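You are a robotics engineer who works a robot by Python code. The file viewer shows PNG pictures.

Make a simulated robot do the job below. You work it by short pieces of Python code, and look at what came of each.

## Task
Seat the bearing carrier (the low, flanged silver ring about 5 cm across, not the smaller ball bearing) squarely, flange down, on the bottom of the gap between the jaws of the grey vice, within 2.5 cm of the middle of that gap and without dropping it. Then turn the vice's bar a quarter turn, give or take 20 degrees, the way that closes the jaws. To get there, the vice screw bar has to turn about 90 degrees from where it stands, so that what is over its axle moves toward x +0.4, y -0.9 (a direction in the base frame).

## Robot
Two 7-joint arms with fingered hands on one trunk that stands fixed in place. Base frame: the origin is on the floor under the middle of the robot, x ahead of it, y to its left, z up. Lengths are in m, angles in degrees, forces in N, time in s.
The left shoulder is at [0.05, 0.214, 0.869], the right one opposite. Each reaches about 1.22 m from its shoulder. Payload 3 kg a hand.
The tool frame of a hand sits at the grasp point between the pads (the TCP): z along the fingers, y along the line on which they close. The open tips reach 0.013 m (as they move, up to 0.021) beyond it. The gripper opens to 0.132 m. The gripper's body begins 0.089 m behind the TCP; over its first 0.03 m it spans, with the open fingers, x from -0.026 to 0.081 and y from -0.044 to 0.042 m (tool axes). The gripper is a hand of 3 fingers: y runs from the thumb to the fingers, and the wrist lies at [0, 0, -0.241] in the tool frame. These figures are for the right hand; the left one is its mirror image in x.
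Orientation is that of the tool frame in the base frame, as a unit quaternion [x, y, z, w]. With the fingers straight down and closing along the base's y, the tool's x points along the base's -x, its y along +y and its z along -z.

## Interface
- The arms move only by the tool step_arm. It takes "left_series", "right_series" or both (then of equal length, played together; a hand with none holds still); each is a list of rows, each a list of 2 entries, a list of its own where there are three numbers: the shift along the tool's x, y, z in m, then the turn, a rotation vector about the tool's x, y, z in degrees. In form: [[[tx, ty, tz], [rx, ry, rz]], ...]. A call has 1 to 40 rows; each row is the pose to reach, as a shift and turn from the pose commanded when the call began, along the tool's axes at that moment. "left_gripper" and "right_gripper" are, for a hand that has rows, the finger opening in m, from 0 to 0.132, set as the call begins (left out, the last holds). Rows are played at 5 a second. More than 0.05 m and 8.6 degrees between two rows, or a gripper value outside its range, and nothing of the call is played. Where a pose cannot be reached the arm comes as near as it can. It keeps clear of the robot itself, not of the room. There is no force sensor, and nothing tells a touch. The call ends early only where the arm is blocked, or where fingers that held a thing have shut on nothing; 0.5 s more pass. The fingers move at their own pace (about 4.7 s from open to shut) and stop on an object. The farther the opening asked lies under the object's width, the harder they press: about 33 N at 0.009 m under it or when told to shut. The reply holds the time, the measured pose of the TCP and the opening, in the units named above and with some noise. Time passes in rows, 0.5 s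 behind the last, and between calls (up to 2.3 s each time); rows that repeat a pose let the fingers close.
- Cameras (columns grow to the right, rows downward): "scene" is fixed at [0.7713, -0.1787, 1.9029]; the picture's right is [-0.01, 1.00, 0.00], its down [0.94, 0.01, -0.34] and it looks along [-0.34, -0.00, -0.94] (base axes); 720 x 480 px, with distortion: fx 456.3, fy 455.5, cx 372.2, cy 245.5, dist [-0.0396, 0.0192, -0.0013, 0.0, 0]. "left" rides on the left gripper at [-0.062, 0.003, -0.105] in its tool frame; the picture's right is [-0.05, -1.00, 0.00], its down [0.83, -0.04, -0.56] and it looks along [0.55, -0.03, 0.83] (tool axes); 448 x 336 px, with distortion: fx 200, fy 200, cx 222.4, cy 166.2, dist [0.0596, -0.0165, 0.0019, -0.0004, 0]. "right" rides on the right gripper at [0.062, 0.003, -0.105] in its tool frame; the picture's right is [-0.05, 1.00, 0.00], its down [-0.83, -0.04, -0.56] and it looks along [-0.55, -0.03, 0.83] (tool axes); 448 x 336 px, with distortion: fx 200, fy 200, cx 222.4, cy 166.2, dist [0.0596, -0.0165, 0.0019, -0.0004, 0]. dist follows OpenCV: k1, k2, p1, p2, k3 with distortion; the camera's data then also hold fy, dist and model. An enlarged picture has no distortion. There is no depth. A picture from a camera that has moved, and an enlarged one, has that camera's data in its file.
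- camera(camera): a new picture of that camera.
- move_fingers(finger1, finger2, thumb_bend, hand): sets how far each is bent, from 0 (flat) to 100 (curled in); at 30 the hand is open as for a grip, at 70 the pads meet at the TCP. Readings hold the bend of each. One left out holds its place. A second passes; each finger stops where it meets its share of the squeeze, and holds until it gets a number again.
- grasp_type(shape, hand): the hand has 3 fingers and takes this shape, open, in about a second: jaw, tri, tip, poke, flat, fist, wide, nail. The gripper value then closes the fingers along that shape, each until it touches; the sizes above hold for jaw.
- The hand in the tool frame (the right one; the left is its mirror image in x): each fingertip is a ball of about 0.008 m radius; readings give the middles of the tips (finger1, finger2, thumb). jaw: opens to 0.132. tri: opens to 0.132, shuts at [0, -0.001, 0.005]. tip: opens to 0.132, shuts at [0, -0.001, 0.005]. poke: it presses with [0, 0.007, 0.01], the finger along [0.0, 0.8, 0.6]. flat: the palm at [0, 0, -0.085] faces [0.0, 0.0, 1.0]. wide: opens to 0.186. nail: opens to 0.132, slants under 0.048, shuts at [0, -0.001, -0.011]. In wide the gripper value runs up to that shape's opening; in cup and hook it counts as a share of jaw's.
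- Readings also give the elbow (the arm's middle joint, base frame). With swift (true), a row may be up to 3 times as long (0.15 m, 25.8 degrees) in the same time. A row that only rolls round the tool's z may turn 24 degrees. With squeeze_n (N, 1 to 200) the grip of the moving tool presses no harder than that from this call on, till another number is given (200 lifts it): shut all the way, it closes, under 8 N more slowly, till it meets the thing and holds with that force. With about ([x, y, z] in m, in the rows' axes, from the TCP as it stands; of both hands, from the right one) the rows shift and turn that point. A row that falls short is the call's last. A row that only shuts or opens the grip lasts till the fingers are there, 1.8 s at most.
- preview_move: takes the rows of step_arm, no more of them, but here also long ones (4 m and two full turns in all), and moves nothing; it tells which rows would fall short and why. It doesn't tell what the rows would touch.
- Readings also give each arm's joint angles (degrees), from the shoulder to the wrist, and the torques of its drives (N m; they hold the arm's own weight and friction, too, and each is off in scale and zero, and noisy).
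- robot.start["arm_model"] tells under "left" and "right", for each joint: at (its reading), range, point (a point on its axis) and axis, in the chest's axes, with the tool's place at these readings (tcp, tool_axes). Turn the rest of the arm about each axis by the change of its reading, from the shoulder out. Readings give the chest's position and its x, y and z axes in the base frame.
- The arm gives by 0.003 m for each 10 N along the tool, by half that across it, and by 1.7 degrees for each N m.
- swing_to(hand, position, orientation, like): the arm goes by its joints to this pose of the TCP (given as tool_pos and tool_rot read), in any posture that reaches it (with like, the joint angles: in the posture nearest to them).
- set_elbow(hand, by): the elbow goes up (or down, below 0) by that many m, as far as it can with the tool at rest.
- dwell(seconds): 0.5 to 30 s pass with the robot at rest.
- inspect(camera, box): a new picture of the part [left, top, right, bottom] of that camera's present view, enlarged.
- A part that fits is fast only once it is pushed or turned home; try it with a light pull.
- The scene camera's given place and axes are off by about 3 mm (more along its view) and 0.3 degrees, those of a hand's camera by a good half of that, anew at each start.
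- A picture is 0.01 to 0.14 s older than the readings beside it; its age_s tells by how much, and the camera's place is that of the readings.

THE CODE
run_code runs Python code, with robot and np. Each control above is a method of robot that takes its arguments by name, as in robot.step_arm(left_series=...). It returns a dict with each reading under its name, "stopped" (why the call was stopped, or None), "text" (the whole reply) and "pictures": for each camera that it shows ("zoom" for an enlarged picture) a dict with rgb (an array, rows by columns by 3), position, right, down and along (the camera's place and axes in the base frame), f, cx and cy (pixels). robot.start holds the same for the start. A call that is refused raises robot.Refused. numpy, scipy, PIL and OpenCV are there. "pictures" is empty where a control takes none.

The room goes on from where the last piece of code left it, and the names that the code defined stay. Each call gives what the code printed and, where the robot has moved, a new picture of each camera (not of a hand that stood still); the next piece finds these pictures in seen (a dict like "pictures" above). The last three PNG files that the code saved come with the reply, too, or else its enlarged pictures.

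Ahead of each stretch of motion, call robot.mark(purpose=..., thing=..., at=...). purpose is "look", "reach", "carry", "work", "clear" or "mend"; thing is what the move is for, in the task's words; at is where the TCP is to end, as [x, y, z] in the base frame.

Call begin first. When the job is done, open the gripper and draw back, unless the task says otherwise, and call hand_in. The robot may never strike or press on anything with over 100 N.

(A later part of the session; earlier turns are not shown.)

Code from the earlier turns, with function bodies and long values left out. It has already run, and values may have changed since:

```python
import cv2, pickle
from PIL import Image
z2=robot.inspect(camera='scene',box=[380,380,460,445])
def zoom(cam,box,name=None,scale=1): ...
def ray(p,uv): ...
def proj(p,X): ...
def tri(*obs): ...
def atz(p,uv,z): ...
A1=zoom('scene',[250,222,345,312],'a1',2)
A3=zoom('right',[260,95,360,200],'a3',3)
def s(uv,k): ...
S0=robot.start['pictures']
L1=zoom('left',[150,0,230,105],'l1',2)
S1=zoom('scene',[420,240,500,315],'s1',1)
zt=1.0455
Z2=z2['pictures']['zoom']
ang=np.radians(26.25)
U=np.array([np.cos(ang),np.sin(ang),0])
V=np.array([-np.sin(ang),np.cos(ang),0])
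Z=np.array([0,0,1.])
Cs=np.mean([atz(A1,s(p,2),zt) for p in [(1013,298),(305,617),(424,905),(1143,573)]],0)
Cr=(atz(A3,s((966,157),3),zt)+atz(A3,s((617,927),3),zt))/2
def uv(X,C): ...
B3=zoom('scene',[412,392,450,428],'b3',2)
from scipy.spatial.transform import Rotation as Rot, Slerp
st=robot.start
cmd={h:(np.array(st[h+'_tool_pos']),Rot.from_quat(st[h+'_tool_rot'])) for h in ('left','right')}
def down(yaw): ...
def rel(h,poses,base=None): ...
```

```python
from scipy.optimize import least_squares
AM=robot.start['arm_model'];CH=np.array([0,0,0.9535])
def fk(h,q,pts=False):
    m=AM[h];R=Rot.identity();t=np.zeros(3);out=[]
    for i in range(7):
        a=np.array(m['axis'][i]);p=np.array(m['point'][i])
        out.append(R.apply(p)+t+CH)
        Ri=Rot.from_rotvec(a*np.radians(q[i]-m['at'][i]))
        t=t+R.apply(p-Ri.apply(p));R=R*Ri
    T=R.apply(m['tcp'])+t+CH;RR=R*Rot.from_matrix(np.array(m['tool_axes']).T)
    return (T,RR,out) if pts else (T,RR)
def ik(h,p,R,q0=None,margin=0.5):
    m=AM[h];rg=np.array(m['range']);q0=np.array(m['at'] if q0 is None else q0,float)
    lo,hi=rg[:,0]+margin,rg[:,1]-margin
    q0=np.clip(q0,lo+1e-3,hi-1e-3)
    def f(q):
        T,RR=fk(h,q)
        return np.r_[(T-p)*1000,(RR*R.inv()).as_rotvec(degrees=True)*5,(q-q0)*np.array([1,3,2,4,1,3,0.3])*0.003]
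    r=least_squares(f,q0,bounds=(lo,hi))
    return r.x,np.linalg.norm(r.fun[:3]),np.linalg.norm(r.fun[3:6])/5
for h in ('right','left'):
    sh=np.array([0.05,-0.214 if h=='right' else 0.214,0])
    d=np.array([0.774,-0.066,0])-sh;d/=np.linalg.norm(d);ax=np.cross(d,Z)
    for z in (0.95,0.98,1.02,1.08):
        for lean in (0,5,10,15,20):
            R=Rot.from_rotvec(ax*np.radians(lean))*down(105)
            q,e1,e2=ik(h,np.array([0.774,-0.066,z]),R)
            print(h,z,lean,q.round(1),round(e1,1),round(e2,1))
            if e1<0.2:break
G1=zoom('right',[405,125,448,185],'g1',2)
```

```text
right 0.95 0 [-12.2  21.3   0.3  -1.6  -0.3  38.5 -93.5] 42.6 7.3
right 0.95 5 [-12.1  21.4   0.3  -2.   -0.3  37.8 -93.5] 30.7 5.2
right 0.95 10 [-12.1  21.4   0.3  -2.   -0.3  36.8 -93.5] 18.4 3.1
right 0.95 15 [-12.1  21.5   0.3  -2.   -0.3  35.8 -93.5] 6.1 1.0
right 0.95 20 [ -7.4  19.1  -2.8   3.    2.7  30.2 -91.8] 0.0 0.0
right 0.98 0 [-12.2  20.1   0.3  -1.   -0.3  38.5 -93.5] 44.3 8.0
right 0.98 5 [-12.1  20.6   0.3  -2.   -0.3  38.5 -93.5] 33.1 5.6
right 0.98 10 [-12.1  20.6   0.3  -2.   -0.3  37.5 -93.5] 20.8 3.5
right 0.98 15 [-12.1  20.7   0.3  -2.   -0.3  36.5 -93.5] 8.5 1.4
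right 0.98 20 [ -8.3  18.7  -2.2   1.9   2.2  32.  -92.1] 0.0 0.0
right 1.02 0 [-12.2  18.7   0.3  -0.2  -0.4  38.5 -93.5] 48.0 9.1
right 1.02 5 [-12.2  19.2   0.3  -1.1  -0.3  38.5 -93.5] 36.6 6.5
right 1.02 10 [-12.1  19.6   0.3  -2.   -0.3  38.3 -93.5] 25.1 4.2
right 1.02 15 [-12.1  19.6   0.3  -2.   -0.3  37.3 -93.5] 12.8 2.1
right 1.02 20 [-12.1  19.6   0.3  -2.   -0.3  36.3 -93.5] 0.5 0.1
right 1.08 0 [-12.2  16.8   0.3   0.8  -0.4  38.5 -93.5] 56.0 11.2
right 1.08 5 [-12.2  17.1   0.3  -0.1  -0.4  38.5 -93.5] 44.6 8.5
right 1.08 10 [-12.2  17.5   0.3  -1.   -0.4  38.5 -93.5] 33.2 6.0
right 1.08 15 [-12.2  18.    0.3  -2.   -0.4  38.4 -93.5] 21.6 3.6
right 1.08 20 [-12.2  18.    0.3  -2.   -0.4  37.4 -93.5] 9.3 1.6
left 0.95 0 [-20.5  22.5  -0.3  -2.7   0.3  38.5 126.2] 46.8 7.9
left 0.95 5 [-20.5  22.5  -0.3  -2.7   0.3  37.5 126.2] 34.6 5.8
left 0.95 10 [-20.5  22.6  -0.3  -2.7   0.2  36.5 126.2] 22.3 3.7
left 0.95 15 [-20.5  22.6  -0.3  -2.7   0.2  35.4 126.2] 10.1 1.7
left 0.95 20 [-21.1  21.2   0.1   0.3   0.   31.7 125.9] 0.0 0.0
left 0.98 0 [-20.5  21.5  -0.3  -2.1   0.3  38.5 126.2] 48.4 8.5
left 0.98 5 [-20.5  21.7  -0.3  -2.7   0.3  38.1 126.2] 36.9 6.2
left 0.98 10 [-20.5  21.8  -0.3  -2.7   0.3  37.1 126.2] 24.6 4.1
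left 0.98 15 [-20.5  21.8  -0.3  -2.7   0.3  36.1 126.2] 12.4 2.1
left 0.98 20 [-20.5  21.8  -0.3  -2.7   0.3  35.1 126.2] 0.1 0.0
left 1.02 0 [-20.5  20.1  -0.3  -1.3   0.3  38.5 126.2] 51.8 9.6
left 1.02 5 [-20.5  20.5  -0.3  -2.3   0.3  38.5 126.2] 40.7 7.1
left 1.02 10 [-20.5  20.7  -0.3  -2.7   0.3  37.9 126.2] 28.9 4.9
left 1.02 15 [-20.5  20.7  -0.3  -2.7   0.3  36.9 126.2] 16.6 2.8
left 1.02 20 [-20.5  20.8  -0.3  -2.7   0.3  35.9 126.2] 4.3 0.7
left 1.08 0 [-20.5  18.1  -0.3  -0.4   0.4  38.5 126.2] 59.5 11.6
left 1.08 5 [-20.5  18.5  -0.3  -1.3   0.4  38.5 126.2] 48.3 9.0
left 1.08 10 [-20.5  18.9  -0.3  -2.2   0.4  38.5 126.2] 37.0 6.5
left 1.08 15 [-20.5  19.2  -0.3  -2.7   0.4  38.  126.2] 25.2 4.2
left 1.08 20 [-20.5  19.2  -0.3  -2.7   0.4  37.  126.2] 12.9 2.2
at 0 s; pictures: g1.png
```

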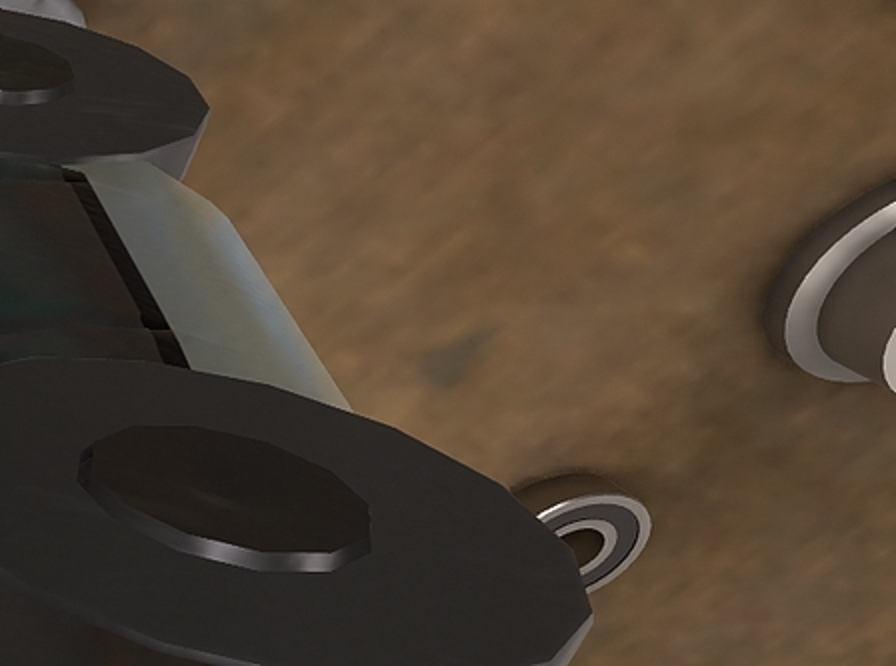

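```python
D=0.0757
def Rx(a): c,s_=np.cos(a),np.sin(a);return np.array([[1,0,0],[0,c,-s_],[0,s_,c]])
def Ry(a): c,s_=np.cos(a),np.sin(a);return np.array([[c,0,s_],[0,1,0],[-s_,0,c]])
def Rz(a): c,s_=np.cos(a),np.sin(a);return np.array([[c,-s_,0],[s_,c,0],[0,0,1]])
OFF={'left':np.eye(3),'right':np.eye(3)}
def fk(h,q,pts=False):
    g=1 if h=='left' else -1;q=np.radians(q)
    p=np.array([0.05,0.2138*g,0.9535]);R=Rz(g*q[0]);out=[p]
    for f,a,n in ((Ry,q[1],3),(Rx,-g*q[2],2),(Ry,q[3],4)):
        for k in range(n): R=R@f(a);p=p+D*R[:,2];out.append(p)
    R=R@Rz(-g*q[4]);p=p+0.0656*R[:,2];out.append(p)
    for k in range(3):
        R=R@Ry(q[5]);p=p+(D if k<2 else 0.2414)*R[:,2];out.append(p)
    R=R@Rz(-g*q[6])@OFF[h]
    return (p,Rot.from_matrix(R),np.array(out)) if pts else (p,Rot.from_matrix(R))
for h in ('left','right'):
    T,R=fk(h,AM[h]['at']);O=R.as_matrix().T@np.array(AM[h]['tool_axes']).T;print(T,np.array(AM[h]['tcp'])+CH,O.round(3).tolist());OFF[h]=O.round()
for h in ('right','left'):
    sh=np.array([0.05,-0.214 if h=='right' else 0.214,0])
    d=np.array([0.774,-0.066,0])-sh;d/=np.linalg.norm(d);ax=np.cross(d,Z)
    for z in (0.95,0.98,1.02,1.08):
        for lean in (0,2,4,6,8,10,12,15,20):
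            R=Rot.from_rotvec(ax*np.radians(lean))*down(105)
            q,e1,e2=ik(h,np.array([0.774,-0.066,z]),R)
            if e1<0.2:break
        print(h,z,lean,q.round(1),round(e1,1),round(e2,1))
print('bearing',tri((Z2,(194,346)),(G1,s((579,548),2))))
```

```text
[ 0.435  -0.03    1.1988] [ 0.4352 -0.0302  1.1991] [[0.0, -1.0, 0.0], [1.0, 0.0, -0.0], [0.0, 0.0, 1.0]]
[ 0.3517 -0.4007  1.2221] [ 0.3518 -0.4007  1.2225] [[-0.0, -1.0, 0.0], [1.0, -0.0, -0.0], [0.0, 0.0, 1.0]]
right 0.95 0 [ -5.9  20.4  -3.6   4.8   3.5  33.  -92.2] 0.0 0.0
right 0.98 0 [ -6.8  20.7  -3.    3.    2.9  35.2 -92.2] 0.0 0.0
right 1.02 2 [ -7.2  20.3  -2.6   1.9   2.7  36.4 -92.3] 0.0 0.0
right 1.08 6 [ -7.9  19.7  -2.1   0.3   2.3  37.9 -92.4] 0.0 0.0
left 0.95 2 [-21.6  23.8   0.3  -0.4  -0.2  36.1 126. ] 0.0 0.0
left 0.98 4 [-21.6  22.9   0.3  -0.3  -0.2  36.2 126. ] 0.0 0.0
left 1.02 6 [-21.4  23.    0.2  -2.2  -0.1  38.  126. ] 0.0 0.0
left 1.08 12 [-21.6  20.4   0.3  -0.3  -0.3  36.1 126. ] 0.0 0.0
bearing (array([ 0.8067, -0.1307,  0.9316]), [0.0026, 0.0026])
at 0 s; pictures: none, as the robot has not moved
```

```python
from scipy.interpolate import PchipInterpolator
def path(h,wps,vmax=0.04,wmax=7.0,nmin=3,base=None):
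    p0,R0=base or cmd[h]
    Ps=np.array([p0]+[np.array(w[0],float) for w in wps]);Rs=Rot.concatenate([R0]+[w[1] for w in wps])
    seg=[max(np.linalg.norm(Ps[i+1]-Ps[i])/vmax,np.degrees((Rs[i].inv()*Rs[i+1]).magnitude())/wmax,1e-3) for i in range(len(wps))]
    t=np.r_[0,np.cumsum(seg)];f=PchipInterpolator(t,Ps);sl=Slerp(t,Rs)
    n=max(nmin,int(np.ceil(t[-1]))+2)
    w=np.minimum(1,np.minimum(np.arange(1,n+1),np.arange(n,0,-1))/3);tt=np.clip(np.cumsum(w)/w.sum()*t[-1],0,t[-1])
    return [(f(x),sl(x)) for x in tt]
def show(r,h='right'):
    print('t',r['time'],'stopped',r['stopped'])
    for k in ('tool_pos','tool_rot','finger_gap','bend','fingertips','joint angles','joint torques'): print(' ',k,r[h+'_'+k])
    print('  err mm',((np.array(r[h+'_tool_pos'])-cmd[h][0])*1000).round(1),'deg',(Rot.from_quat(r[h+'_tool_rot'])*cmd[h][1].inv()).as_rotvec(degrees=True).round(2))
def go(poses,h='right',**kw):
    global last
    last=robot.step_arm(**{h+'_series':rel(h,poses)},**kw)
    cmd[h]=(np.array(poses[-1][0],float),poses[-1][1]);show(last,h)
    if last['stopped']: print(last['text'])
    return last
def circ(c,r,n=90):
    a=np.linspace(0,2*np.pi,n);return np.array(c)+r*np.stack([np.cos(a),np.sin(a),0*a],1)
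def overlay(p,curves,name,k=2):
    im=np.array(Image.fromarray(p['rgb']).resize((p['rgb'].shape[1]*k,p['rgb'].shape[0]*k),Image.BICUBIC))
    for c in curves:
        for q in (proj(p,c)+0.5)*k-0.5:
            if abs(q).max()<1e4: cv2.circle(im,(int(round(q[0])),int(round(q[1]))),1,(255,0,0),-1)
    Image.fromarray(im).save(name+'.png')
off=atz(G1,s((579,548),2),0.9316)-atz(Z2,(194,346),0.9316);print(off)
rc=atz(B3,s((707,484),2),0.929)+off;print(rc)
def ringc(c,z0,hf=0.005,hs=0.007,H=0.020,r1=0.024,r2=0.0197):
    return [circ([c[0],c[1],z0+dz],r) for dz,r in ((0,r1),(hf,r1),(hs,r2),(H,r2))]
overlay(G1,ringc(rc,0.9225),'g1')
YW=116.25
pa=path('right',[([0.55,-0.27,1.16],down(90)),([0.755,-0.075,1.01],down(YW))])
pb=path('right',[([0.775,-0.066,0.98],down(YW)),([0.775,-0.066,0.95],down(YW))],base=pa[-1])
print(len(pa),robot.preview_move(right_series=rel('right',pa+pb))['text'])
q=AM['right']['at']
for p,R in pa+pb:q,e1,e2=ik('right',p,R,q)
print(q);print(fk('right',q,True)[2]);print(fk('left',AM['left']['at'],True)[2])
```

```text
[ 0.002  -0.0047  0.    ]
[ 0.7754 -0.0657  0.929 ]
17 every row is in reach
right fingertips at the last pose, as now bent (base frame): [[0.733, -0.005, 0.946], [0.754, 0.005, 0.946], [0.809, -0.134, 0.947]]
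[  -3.9267   20.5906   -4.8647    4.5288    4.6518   33.2457 -102.9442]
[[ 0.05   -0.2138  0.9535]
 [ 0.0766 -0.212   1.0244]
 [ 0.1263 -0.2086  1.0813]
 [ 0.1928 -0.204   1.1171]
 [ 0.2587 -0.193   1.1528]
 [ 0.3234 -0.1758  1.1881]
 [ 0.3907 -0.1584  1.218 ]
 [ 0.4602 -0.1409  1.2424]
 [ 0.5315 -0.1236  1.261 ]
 [ 0.6041 -0.1064  1.2738]
 [ 0.6671 -0.0915  1.2849]
 [ 0.7346 -0.0756  1.2547]
 [ 0.775  -0.066   1.1914]
 [ 0.775  -0.066   0.95  ]]
[[ 0.05    0.2138  0.9535]
 [ 0.054   0.2115  1.0291]
 [ 0.0619  0.2069  1.1042]
 [ 0.0738  0.2001  1.1786]
 [ 0.0848  0.1917  1.2531]
 [ 0.0949  0.1817  1.3274]
 [ 0.1224  0.1619  1.3951]
 [ 0.1653  0.1338  1.4508]
 [ 0.2201  0.0995  1.4903]
 [ 0.2826  0.0619  1.5103]
 [ 0.3367  0.0292  1.5277]
 [ 0.3977 -0.0076  1.5021]
 [ 0.435  -0.0301  1.4402]
 [ 0.435  -0.03    1.1988]]
at 0 s; pictures: scene, g1.png
```

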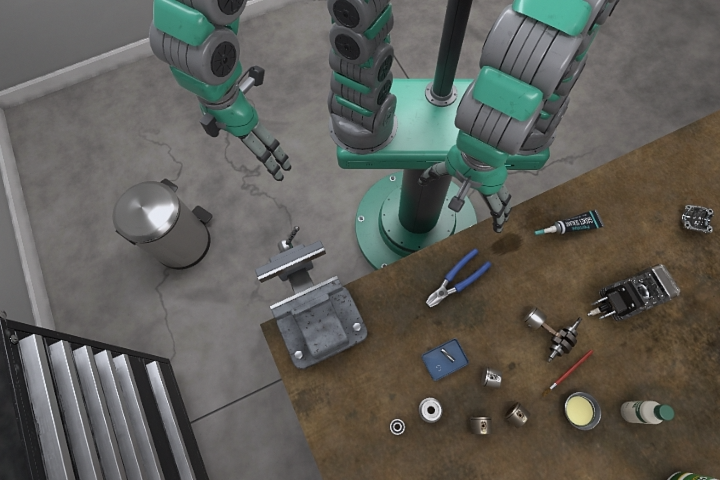

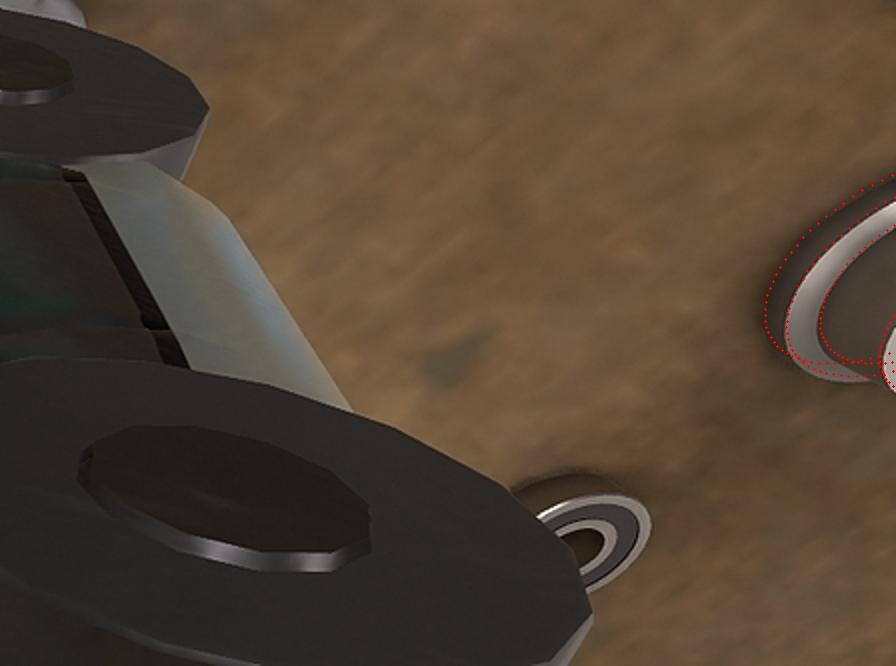

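```python
for y in (-0.03,0.0,0.04,0.08,0.14):
    pc=path('right',[([0.76,y,0.95],down(YW))],base=pb[-1])
    print(y,robot.preview_move(right_series=rel('right',pa+pb+pc))['text'].split('\n')[0])
for n,p in [('piston1',(481,426)),('piston3',(492,378)),('bearing',(398,427)),('tray',(445,360))]:
    print(n,atz(S0['scene'],p,0.94)+off)
```

```text
-0.03 every row is in reach
0.0 every row is in reach
0.04 every row is in reach
0.08 right hand would fall short: row 25, 26, 27 (row 25: the arm would meet the other arm; short by 0.012 m and 0.0 degrees; no clear posture reaches the last pose from here; it does with the tool turned by [-27.0, -13.0, 0.0] degrees about the base axes)
0.14 right hand would fall short: row 25, 26, 27, 28, 29 (row 25: the arm would meet the other arm; short by 0.011 m and 0.0 degrees; no clear posture reaches the last pose from here)
piston1 [0.8051 0.032  0.94  ]
piston3 [0.7128 0.0608 0.94  ]
bearing [ 0.8075 -0.1323  0.94  ]
tray [ 0.677  -0.0338  0.94  ]
at 0 s; pictures: scene
```

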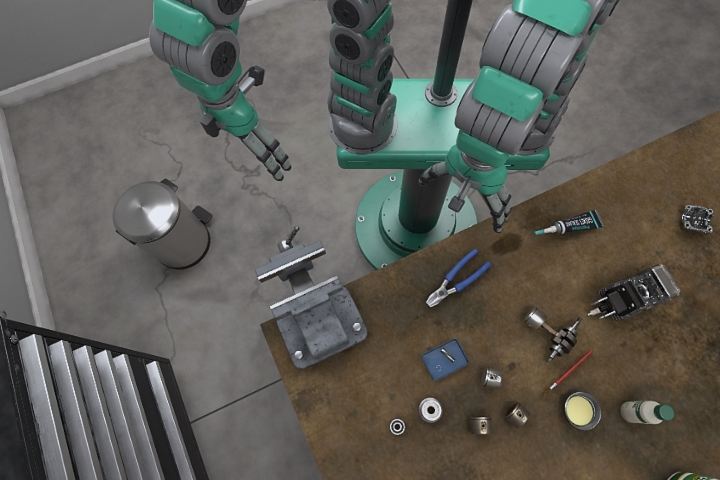

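```python
pl,Rl=cmd['left'];yl=Rl.apply([0,1,0])
tt=[(pl-yl*d,Rl) for d in np.arange(0.26,0.10,-0.01)]
print(robot.preview_move(right_series=rel('right',tt))['text'])
thumb=pl+Rl.apply([0,-0.075,0.004]);camL=pl+Rl.apply([-0.062,0,-0.105]);palm=pl+Rl.apply([0,0,-0.12])
def dseg(P_,x):
    a=P_[:-1];b=P_[1:];t=np.clip(((x-a)*(b-a)).sum(1)/((b-a)**2).sum(1),0,1);return np.linalg.norm(a+t[:,None]*(b-a)-x,axis=1).min()
for tgt in ([0.76,0.068,0.95],[0.775,-0.066,0.95]):
    for q1 in (-20,0,20,40):
        q0=q.copy();q0[0]=q1;q0[2]=-(q1+12)*0.6
        qq,e1,e2=ik('right',np.array(tgt),down(YW),q0);P_=fk('right',qq,True)[2]
        print(tgt,qq.round(0),round(e1,1),[round(dseg(P_,x),3) for x in (thumb,camL,palm)])
```

```text
every row is in reach
right fingertips at the last pose, as now bent (base frame): [[0.406, -0.054, 1.195], [0.427, -0.067, 1.195], [0.339, -0.188, 1.196]]
[0.76, 0.068, 0.95] [-23.  23.   1.  -0.  -1.  37. -95.] 0.0 [np.float64(0.028), np.float64(0.093), np.float64(0.12)]
[0.76, 0.068, 0.95] [-14.  24.  -5.  -1.   3.  37. -92.] 0.0 [np.float64(0.025), np.float64(0.095), np.float64(0.129)]
[0.76, 0.068, 0.95] [-10.  24.  -8.  -2.   5.  38. -90.] 0.0 [np.float64(0.039), np.float64(0.104), np.float64(0.141)]
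[0.76, 0.068, 0.95] [ -8.  25.  -9.  -3.   5.  38. -89.] 0.0 [np.float64(0.048), np.float64(0.111), np.float64(0.15)]
[0.775, -0.066, 0.95] [ -18.   21.    4.    5.   -4.   33. -106.] 0.0 [np.float64(0.047), np.float64(0.073), np.float64(0.121)]
[0.775, -0.066, 0.95] [  -1.   21.   -7.    4.    6.   33. -102.] 0.0 [np.float64(0.071), np.float64(0.09), np.float64(0.141)]
[0.775, -0.066, 0.95] [ 10.  22. -13.   2.  11.  35. -98.] 0.0 [np.float64(0.091), np.float64(0.113), np.float64(0.166)]
[0.775, -0.066, 0.95] [ 15.  23. -16.  -0.  12.  36. -96.] 0.0 [np.float64(0.103), np.float64(0.128), np.float64(0.183)]
at 0 s; pictures: scene
```

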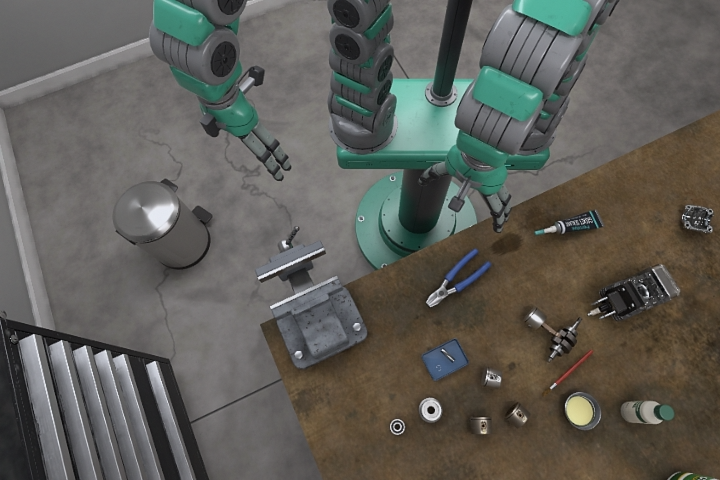

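```python
pre=[0.765,-0.070,0.995]
pa=path('right',[([0.55,-0.27,1.16],down(90)),([0.72,-0.11,1.06],down(112)),(pre,down(YW))])
n=len(pa);k=np.clip(np.arange(1,n+1)/8,0,1);k=k*k*(3-2*k)
pL=[(pl+np.array([0,0.10,0])*x,Rl) for x in k]
t=robot.preview_move(right_series=rel('right',pa),left_series=rel('left',pL))['text'];print(t)
if t.startswith('every row'):
    robot.mark(purpose='reach',thing='bearing carrier',at=pre)
    go(pa,left_series=rel('left',pL),right_gripper=0.066);cmd['left']=pL[-1]
```

```text
every row is in reach
left fingertips at the last pose, as now bent (base frame): [[0.484, 0.127, 1.194], [0.463, 0.139, 1.194], [0.396, 0.006, 1.195]]
right fingertips at the last pose, as now bent (base frame): [[0.723, -0.009, 0.991], [0.744, 0.001, 0.991], [0.799, -0.138, 0.992]]
t 3.9 stopped None
  tool_pos [0.7656, -0.0692, 0.9958]
  tool_rot [-0.225, 0.974, 0.0, 0.0]
  finger_gap 0.0666
  bend [50.0, 50.0, 50.0]
  fingertips [[0.0115, 0.0405, 0.005], [-0.0121, 0.0406, 0.0048], [0.0006, -0.0427, 0.0043]]
  joint angles [2.4, 20.4, -8.5, 2.3, 8.4, 36.1, -100.7]
  joint torques [0.04, -19.38, 2.13, -8.17, 0.06, 0.48, -0.03]
  err mm [0.6 0.8 0.8] deg [ 0.    0.   -0.23]
at 4 s; pictures: scene, right, left
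```

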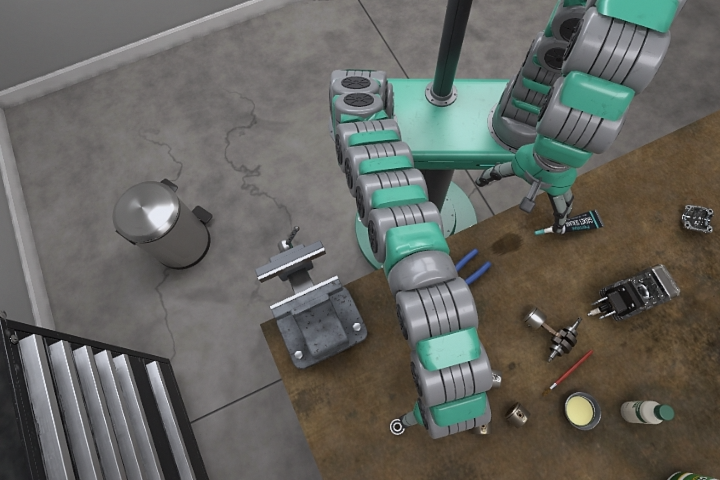

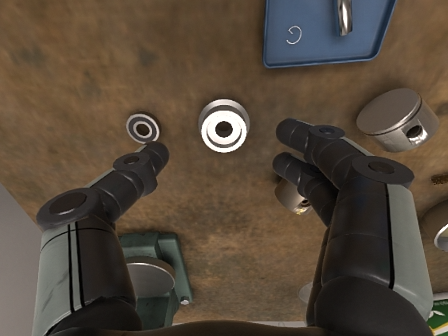

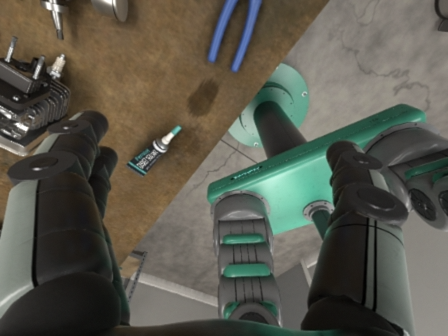

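```python
H1=zoom('right',[184,94,264,156],'h0',3)
overlay(H1,ringc(rc,0.9225),'h1',3)
H2=zoom('right',[105,100,180,156],'h2',2)
print({a:b for a,b in H1.items() if a!='rgb'})
```

```text
{'position': array([ 0.7084, -0.0952,  1.1022]), 'right': array([-0.3895,  0.9211, -0.0035]), 'down': array([0.7648, 0.3256, 0.556 ]), 'along': array([ 0.5132,  0.2138, -0.8312]), 'f': 1079.8, 'cx': 215.3, 'cy': 387.5, 'age_s': 0.089}
at 4 s; pictures: h0.png, h1.png, h2.png
```

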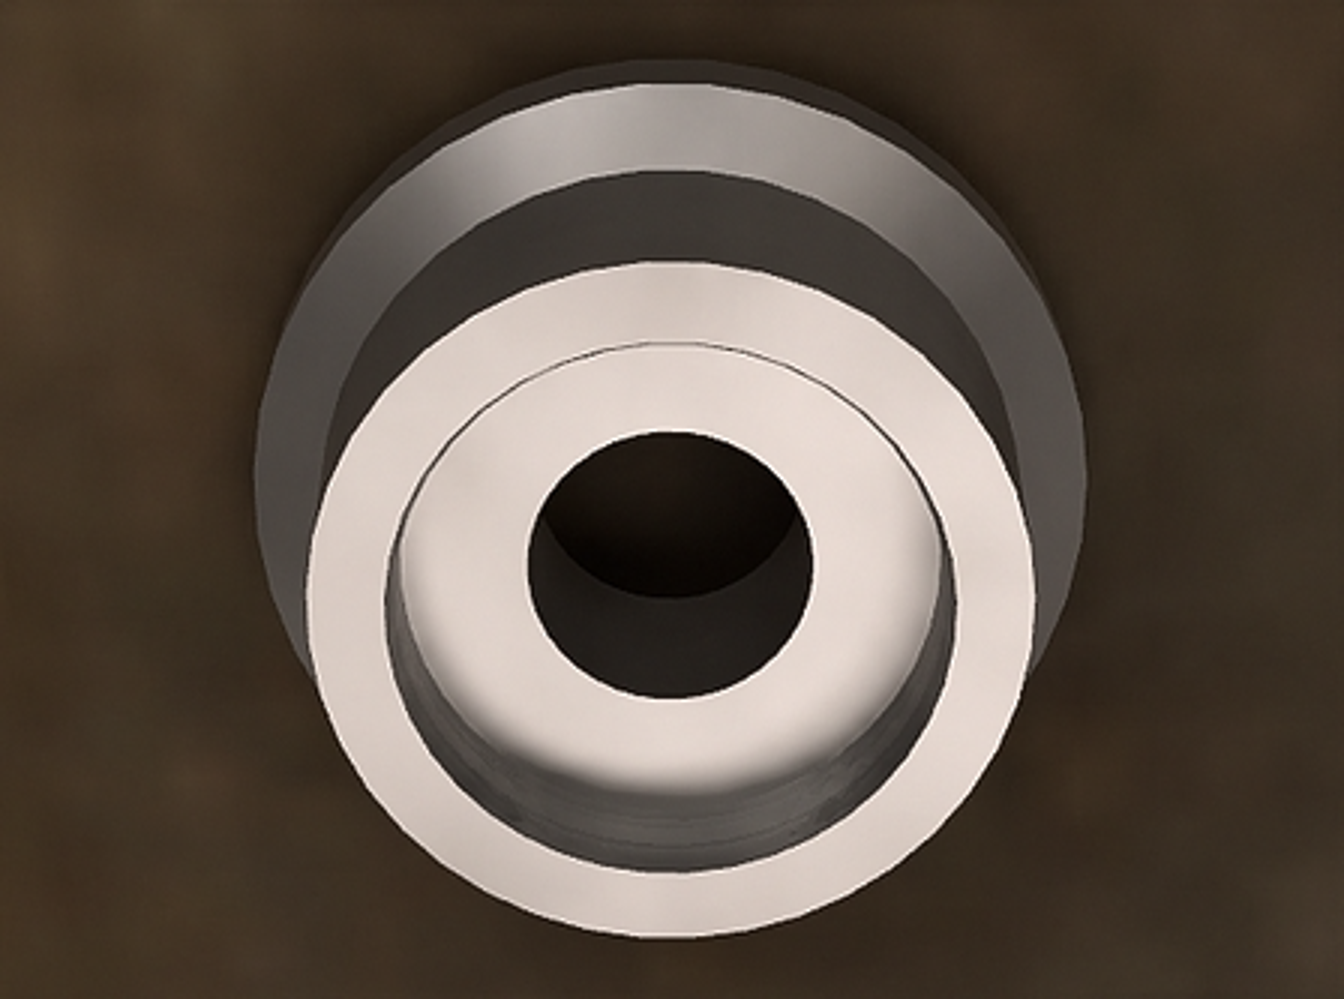

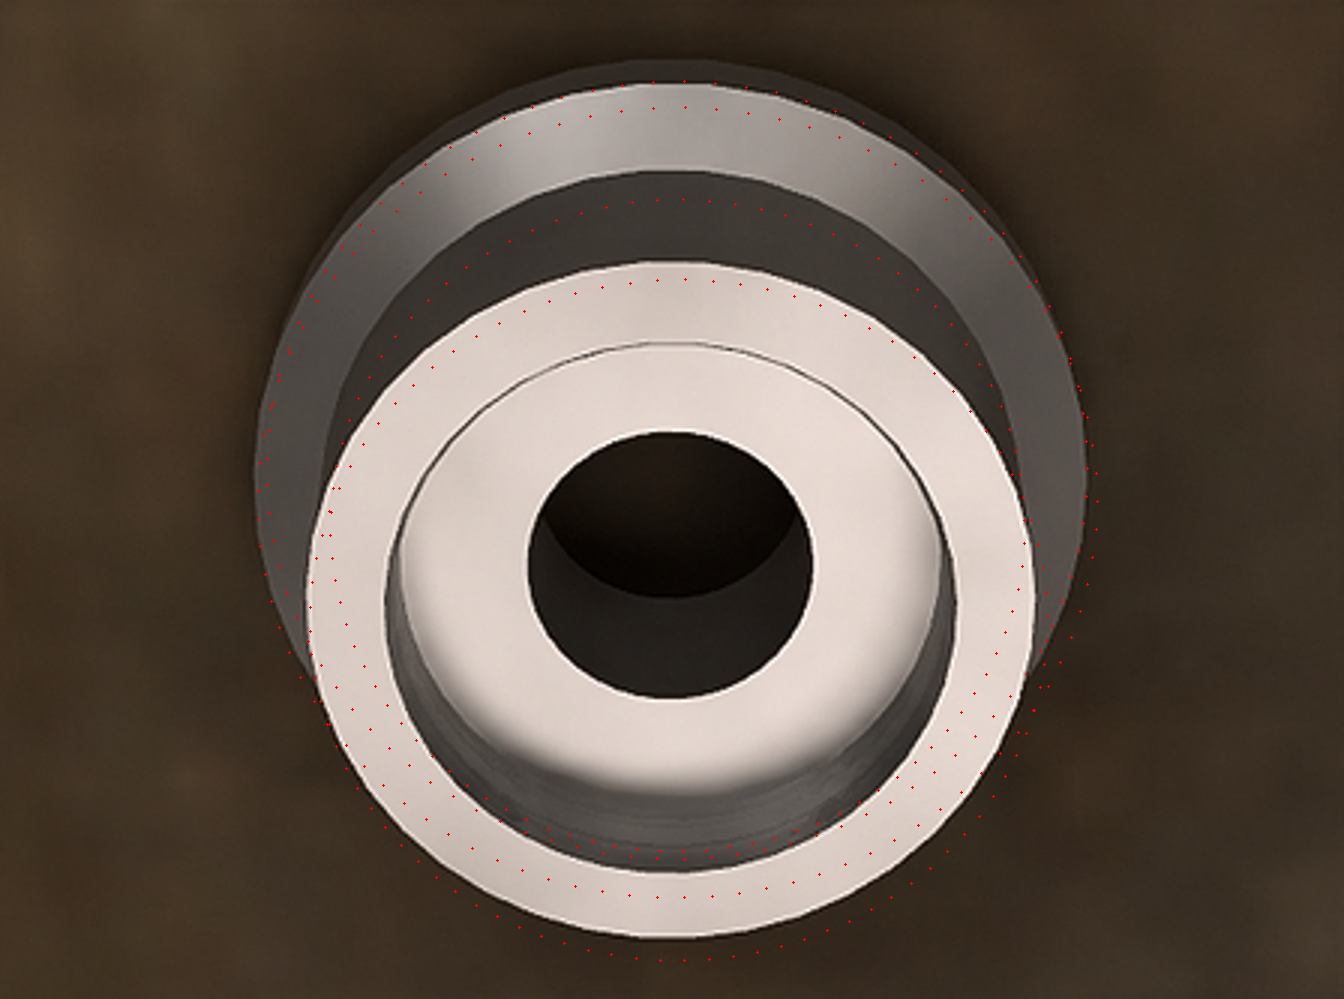

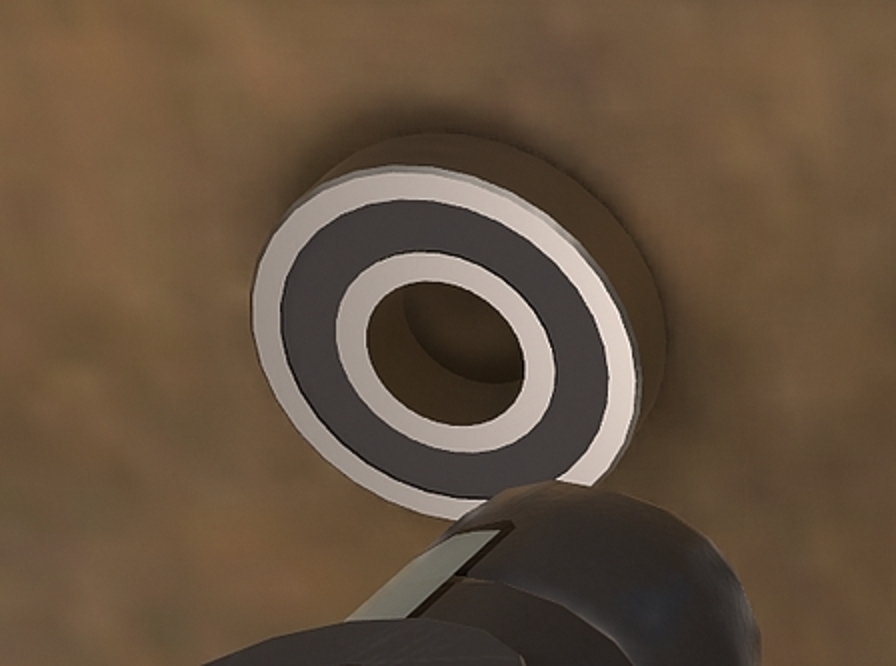

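```python
rc2=rc-U*0.0013
gp=np.array([rc2[0]-0.0003,rc2[1]-0.0005,0.9405])
robot.mark(purpose='reach',thing='bearing carrier',at=gp.tolist())
go(path('right',[(gp+[0,0,0.025],down(YW)),(gp,down(YW))],vmax=0.015))
go([(gp,down(YW))]*2,right_gripper=0.0,squeeze_n=20)
H3=zoom('right',[160,115,290,215],'h3',3)
```

```text
t 5.5 stopped None
  tool_pos [0.7748, -0.0666, 0.9407]
  tool_rot [-0.224, 0.975, -0.001, -0.001]
  finger_gap 0.0666
  bend [50.0, 50.0, 50.0]
  fingertips [[0.0115, 0.0405, 0.005], [-0.0121, 0.0406, 0.0048], [0.0006, -0.0427, 0.0043]]
  joint angles [2.9, 20.8, -9.2, 4.3, 8.5, 33.1, -100.9]
  joint torques [-0.5, -21.07, 2.19, -5.98, 0.04, 0.03, 0.01]
  err mm [0.9 0.1 0.2] deg [-0.14  0.09 -0.37]
t 7.7 stopped None
  tool_pos [0.7751, -0.0663, 0.9408]
  tool_rot [-0.225, 0.974, 0.0, 0.0]
  finger_gap 0.03
  bend [61.0, 61.0, 61.0]
  fingertips [[0.0117, 0.0231, 0.005], [-0.0126, 0.0228, 0.005], [0.0005, -0.0233, 0.0037]]
  joint angles [2.9, 20.8, -9.2, 4.3, 8.5, 33.1, -100.9]
  joint torques [-0.39, -22.55, 2.12, -6.04, -0.03, -0.11, -0.01]
  err mm [1.2 0.4 0.3] deg [ 0.    0.   -0.23]
at 8 s; pictures: scene, right, h3.png
```

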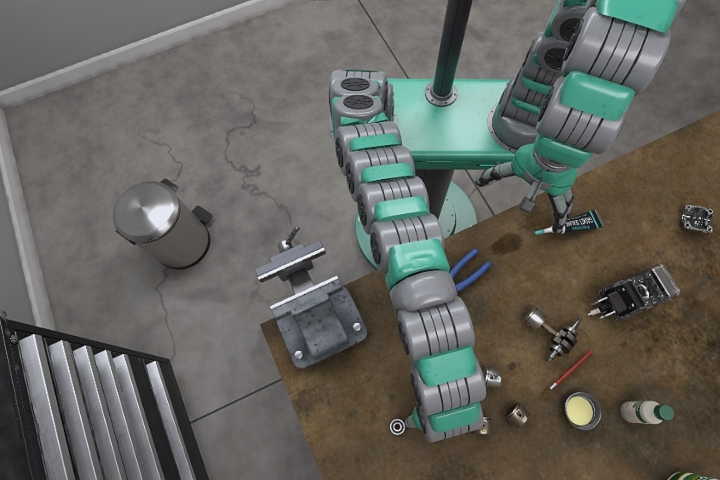

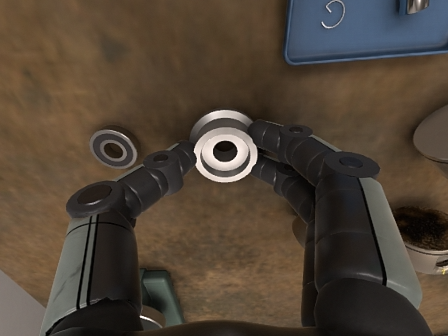

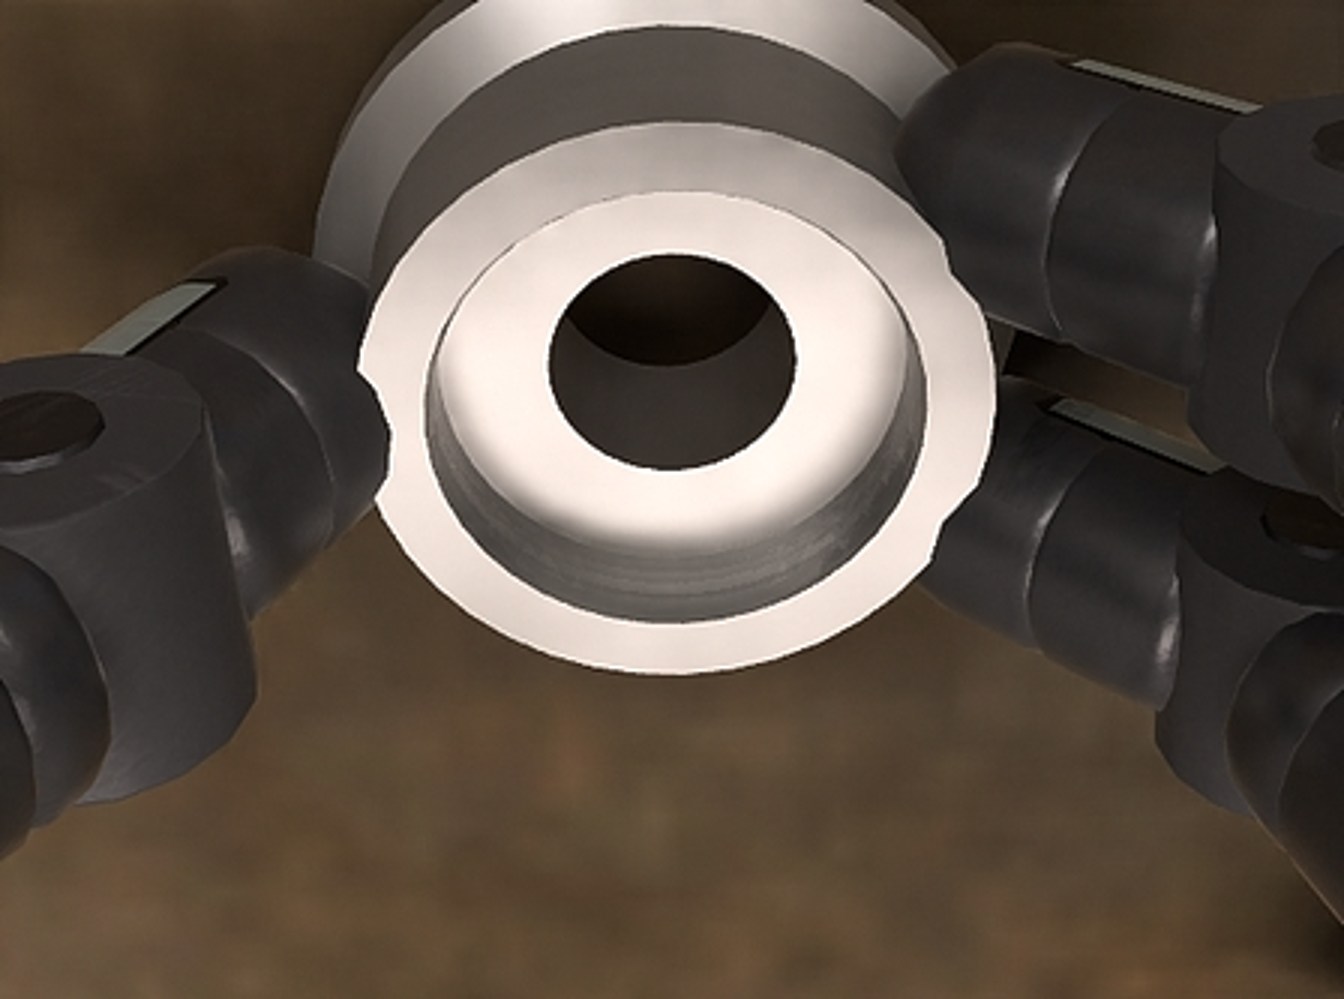

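```python
H4=zoom('right',[160,100,290,197])
graspR=last
ab=np.array([Cr[0]-0.001,Cr[1]-0.0005,1.088])
pc=path('right',[(gp+[-0.002,0,0.035],down(YW)),([0.70,-0.13,1.075],down(YW)),([0.60,-0.25,1.105],down(YW)),(ab,down(YW))],vmax=0.032)
t=robot.preview_move(right_series=rel('right',pc))['text'];print(len(pc),t)
if t.startswith('every row'):
    robot.mark(purpose='carry',thing='bearing carrier',at=ab.tolist())
    go(pc)
    H5=zoom('right',[160,100,290,197],'h5',2)
    H6=zoom('right',[90,40,360,242],'h6',3)
    Image.fromarray(np.hstack([H4['rgb'],H5['rgb']])).save('h5.png')
```

```text
16 every row is in reach
right fingertips at the last pose, as now bent (base frame): [[0.511, -0.316, 1.084], [0.532, -0.306, 1.084], [0.542, -0.352, 1.085]]
t 11.3 stopped None
  tool_pos [0.5297, -0.3312, 1.0884]
  tool_rot [-0.224, 0.975, -0.001, 0.002]
  finger_gap 0.03
  bend [61.0, 61.0, 61.0]
  fingertips [[0.0117, 0.0231, 0.005], [-0.0126, 0.0228, 0.005], [0.0005, -0.0233, 0.0037]]
  joint angles [13.9, 4.8, -0.1, 20.1, 0.3, 28.3, -129.8]
  joint torques [-0.48, -14.12, -0.35, -5.82, -0.03, -0.28, 0.02]
  err mm [-1.2  0.6  0.4] deg [-0.06 -0.25 -0.37]
at 11 s; pictures: scene, right, h6.png, h5.png
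```

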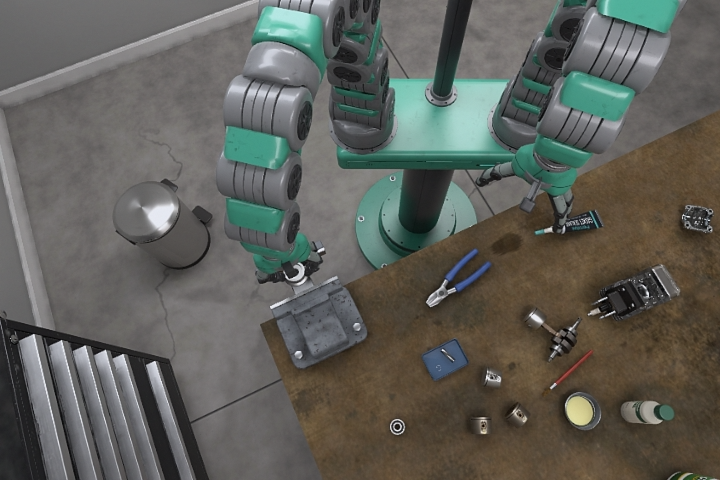

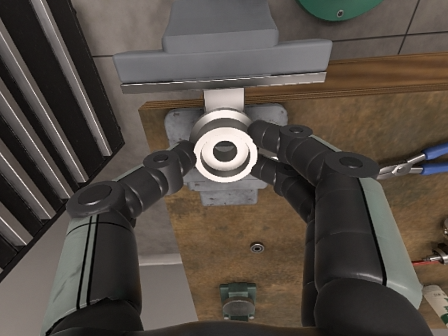

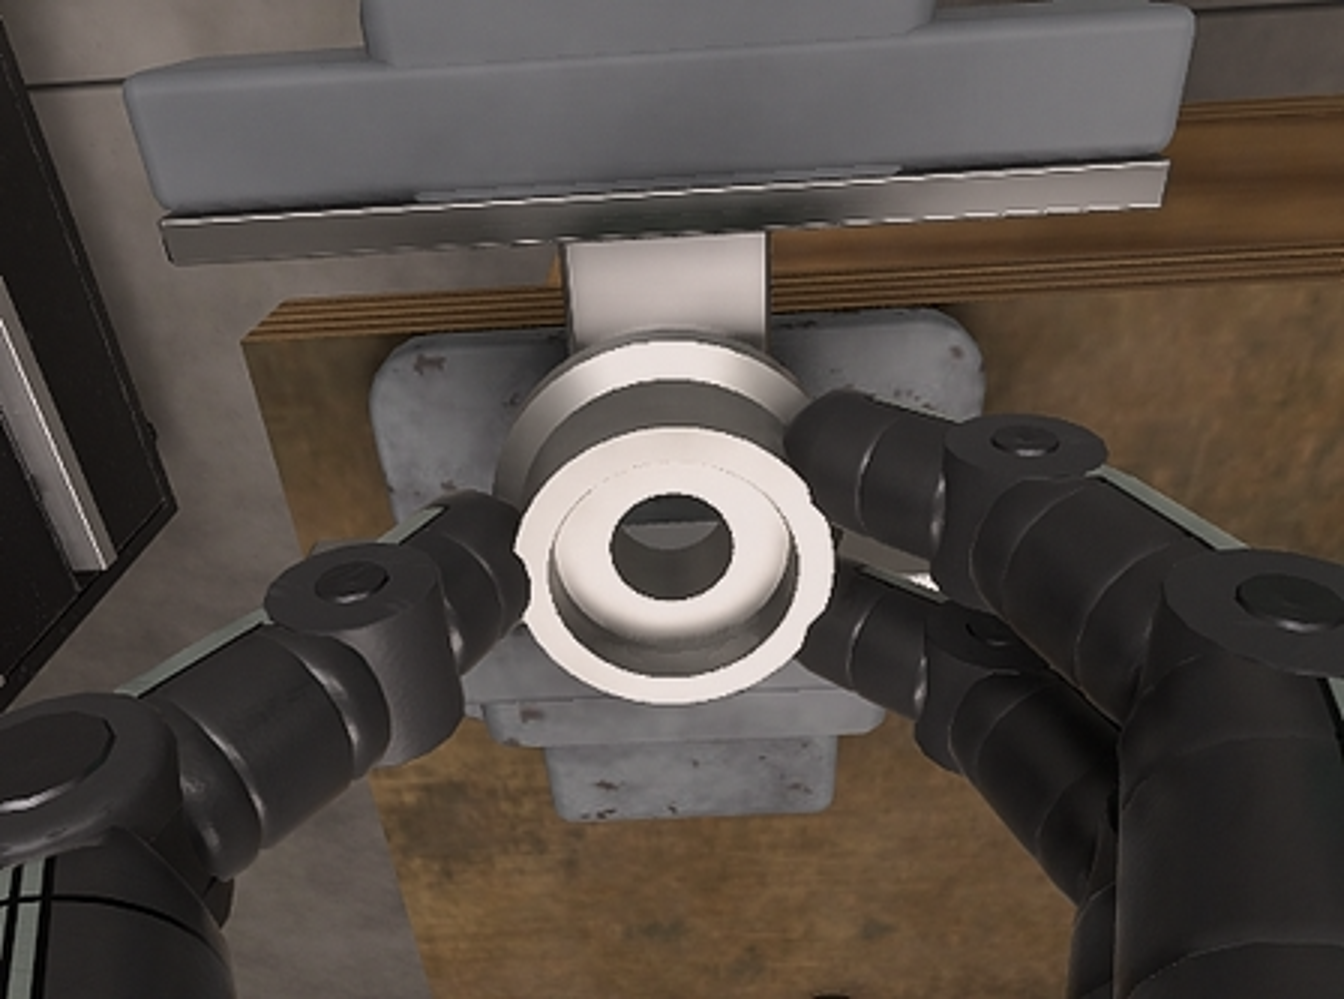

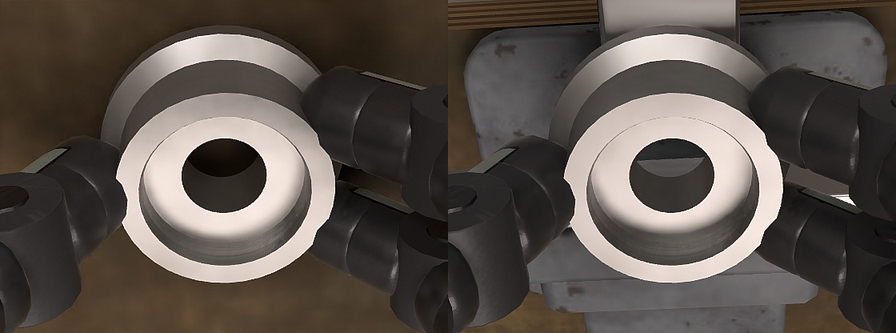

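```python
a,e=tri((H6,s((1160,207),3)),(A3,s((966,157),3)));print(a,e,uv(a,Cr))
b,e=tri((H6,s((170,266),3)),(A3,s((377,805),3)));print(b,e,uv(b,Cr))
for p in ((1160,207),(170,266)): print(uv(atz(H6,s(p,3),zt),Cr))
print('tcp',uv(np.array(last['right_tool_pos']),Cr))
H7=zoom('right',[195,80,255,125],'h7',3)
H8=zoom('scene',[262,245,335,305],'h8',2)
for z in (0.99,0.985,0.98):
    print(z,[uv(atz(H6,s(p,3),z),Cr)[:2] for p in [(561,243),(770,231)]])
```

```text
[ 0.4731 -0.2809  1.0468] [0.0002, 0.0002] [-0.0304  0.0712  1.0468]
[ 0.5357 -0.407   1.0455] [0.0007, 0.0007] [-0.0301 -0.0696  1.0455]
[-0.03    0.0719  1.0455]
[-0.0301 -0.0687  1.0455]
tcp [-0.0019  0.0011  1.0884]
0.99 [array([-0.0175, -0.0182]), array([-0.0174,  0.0226])]
0.985 [array([-0.0163, -0.0187]), array([-0.0162,  0.0231])]
0.98 [array([-0.0152, -0.0193]), array([-0.0151,  0.0235])]
at 11 s; pictures: h7.png, h8.png
```

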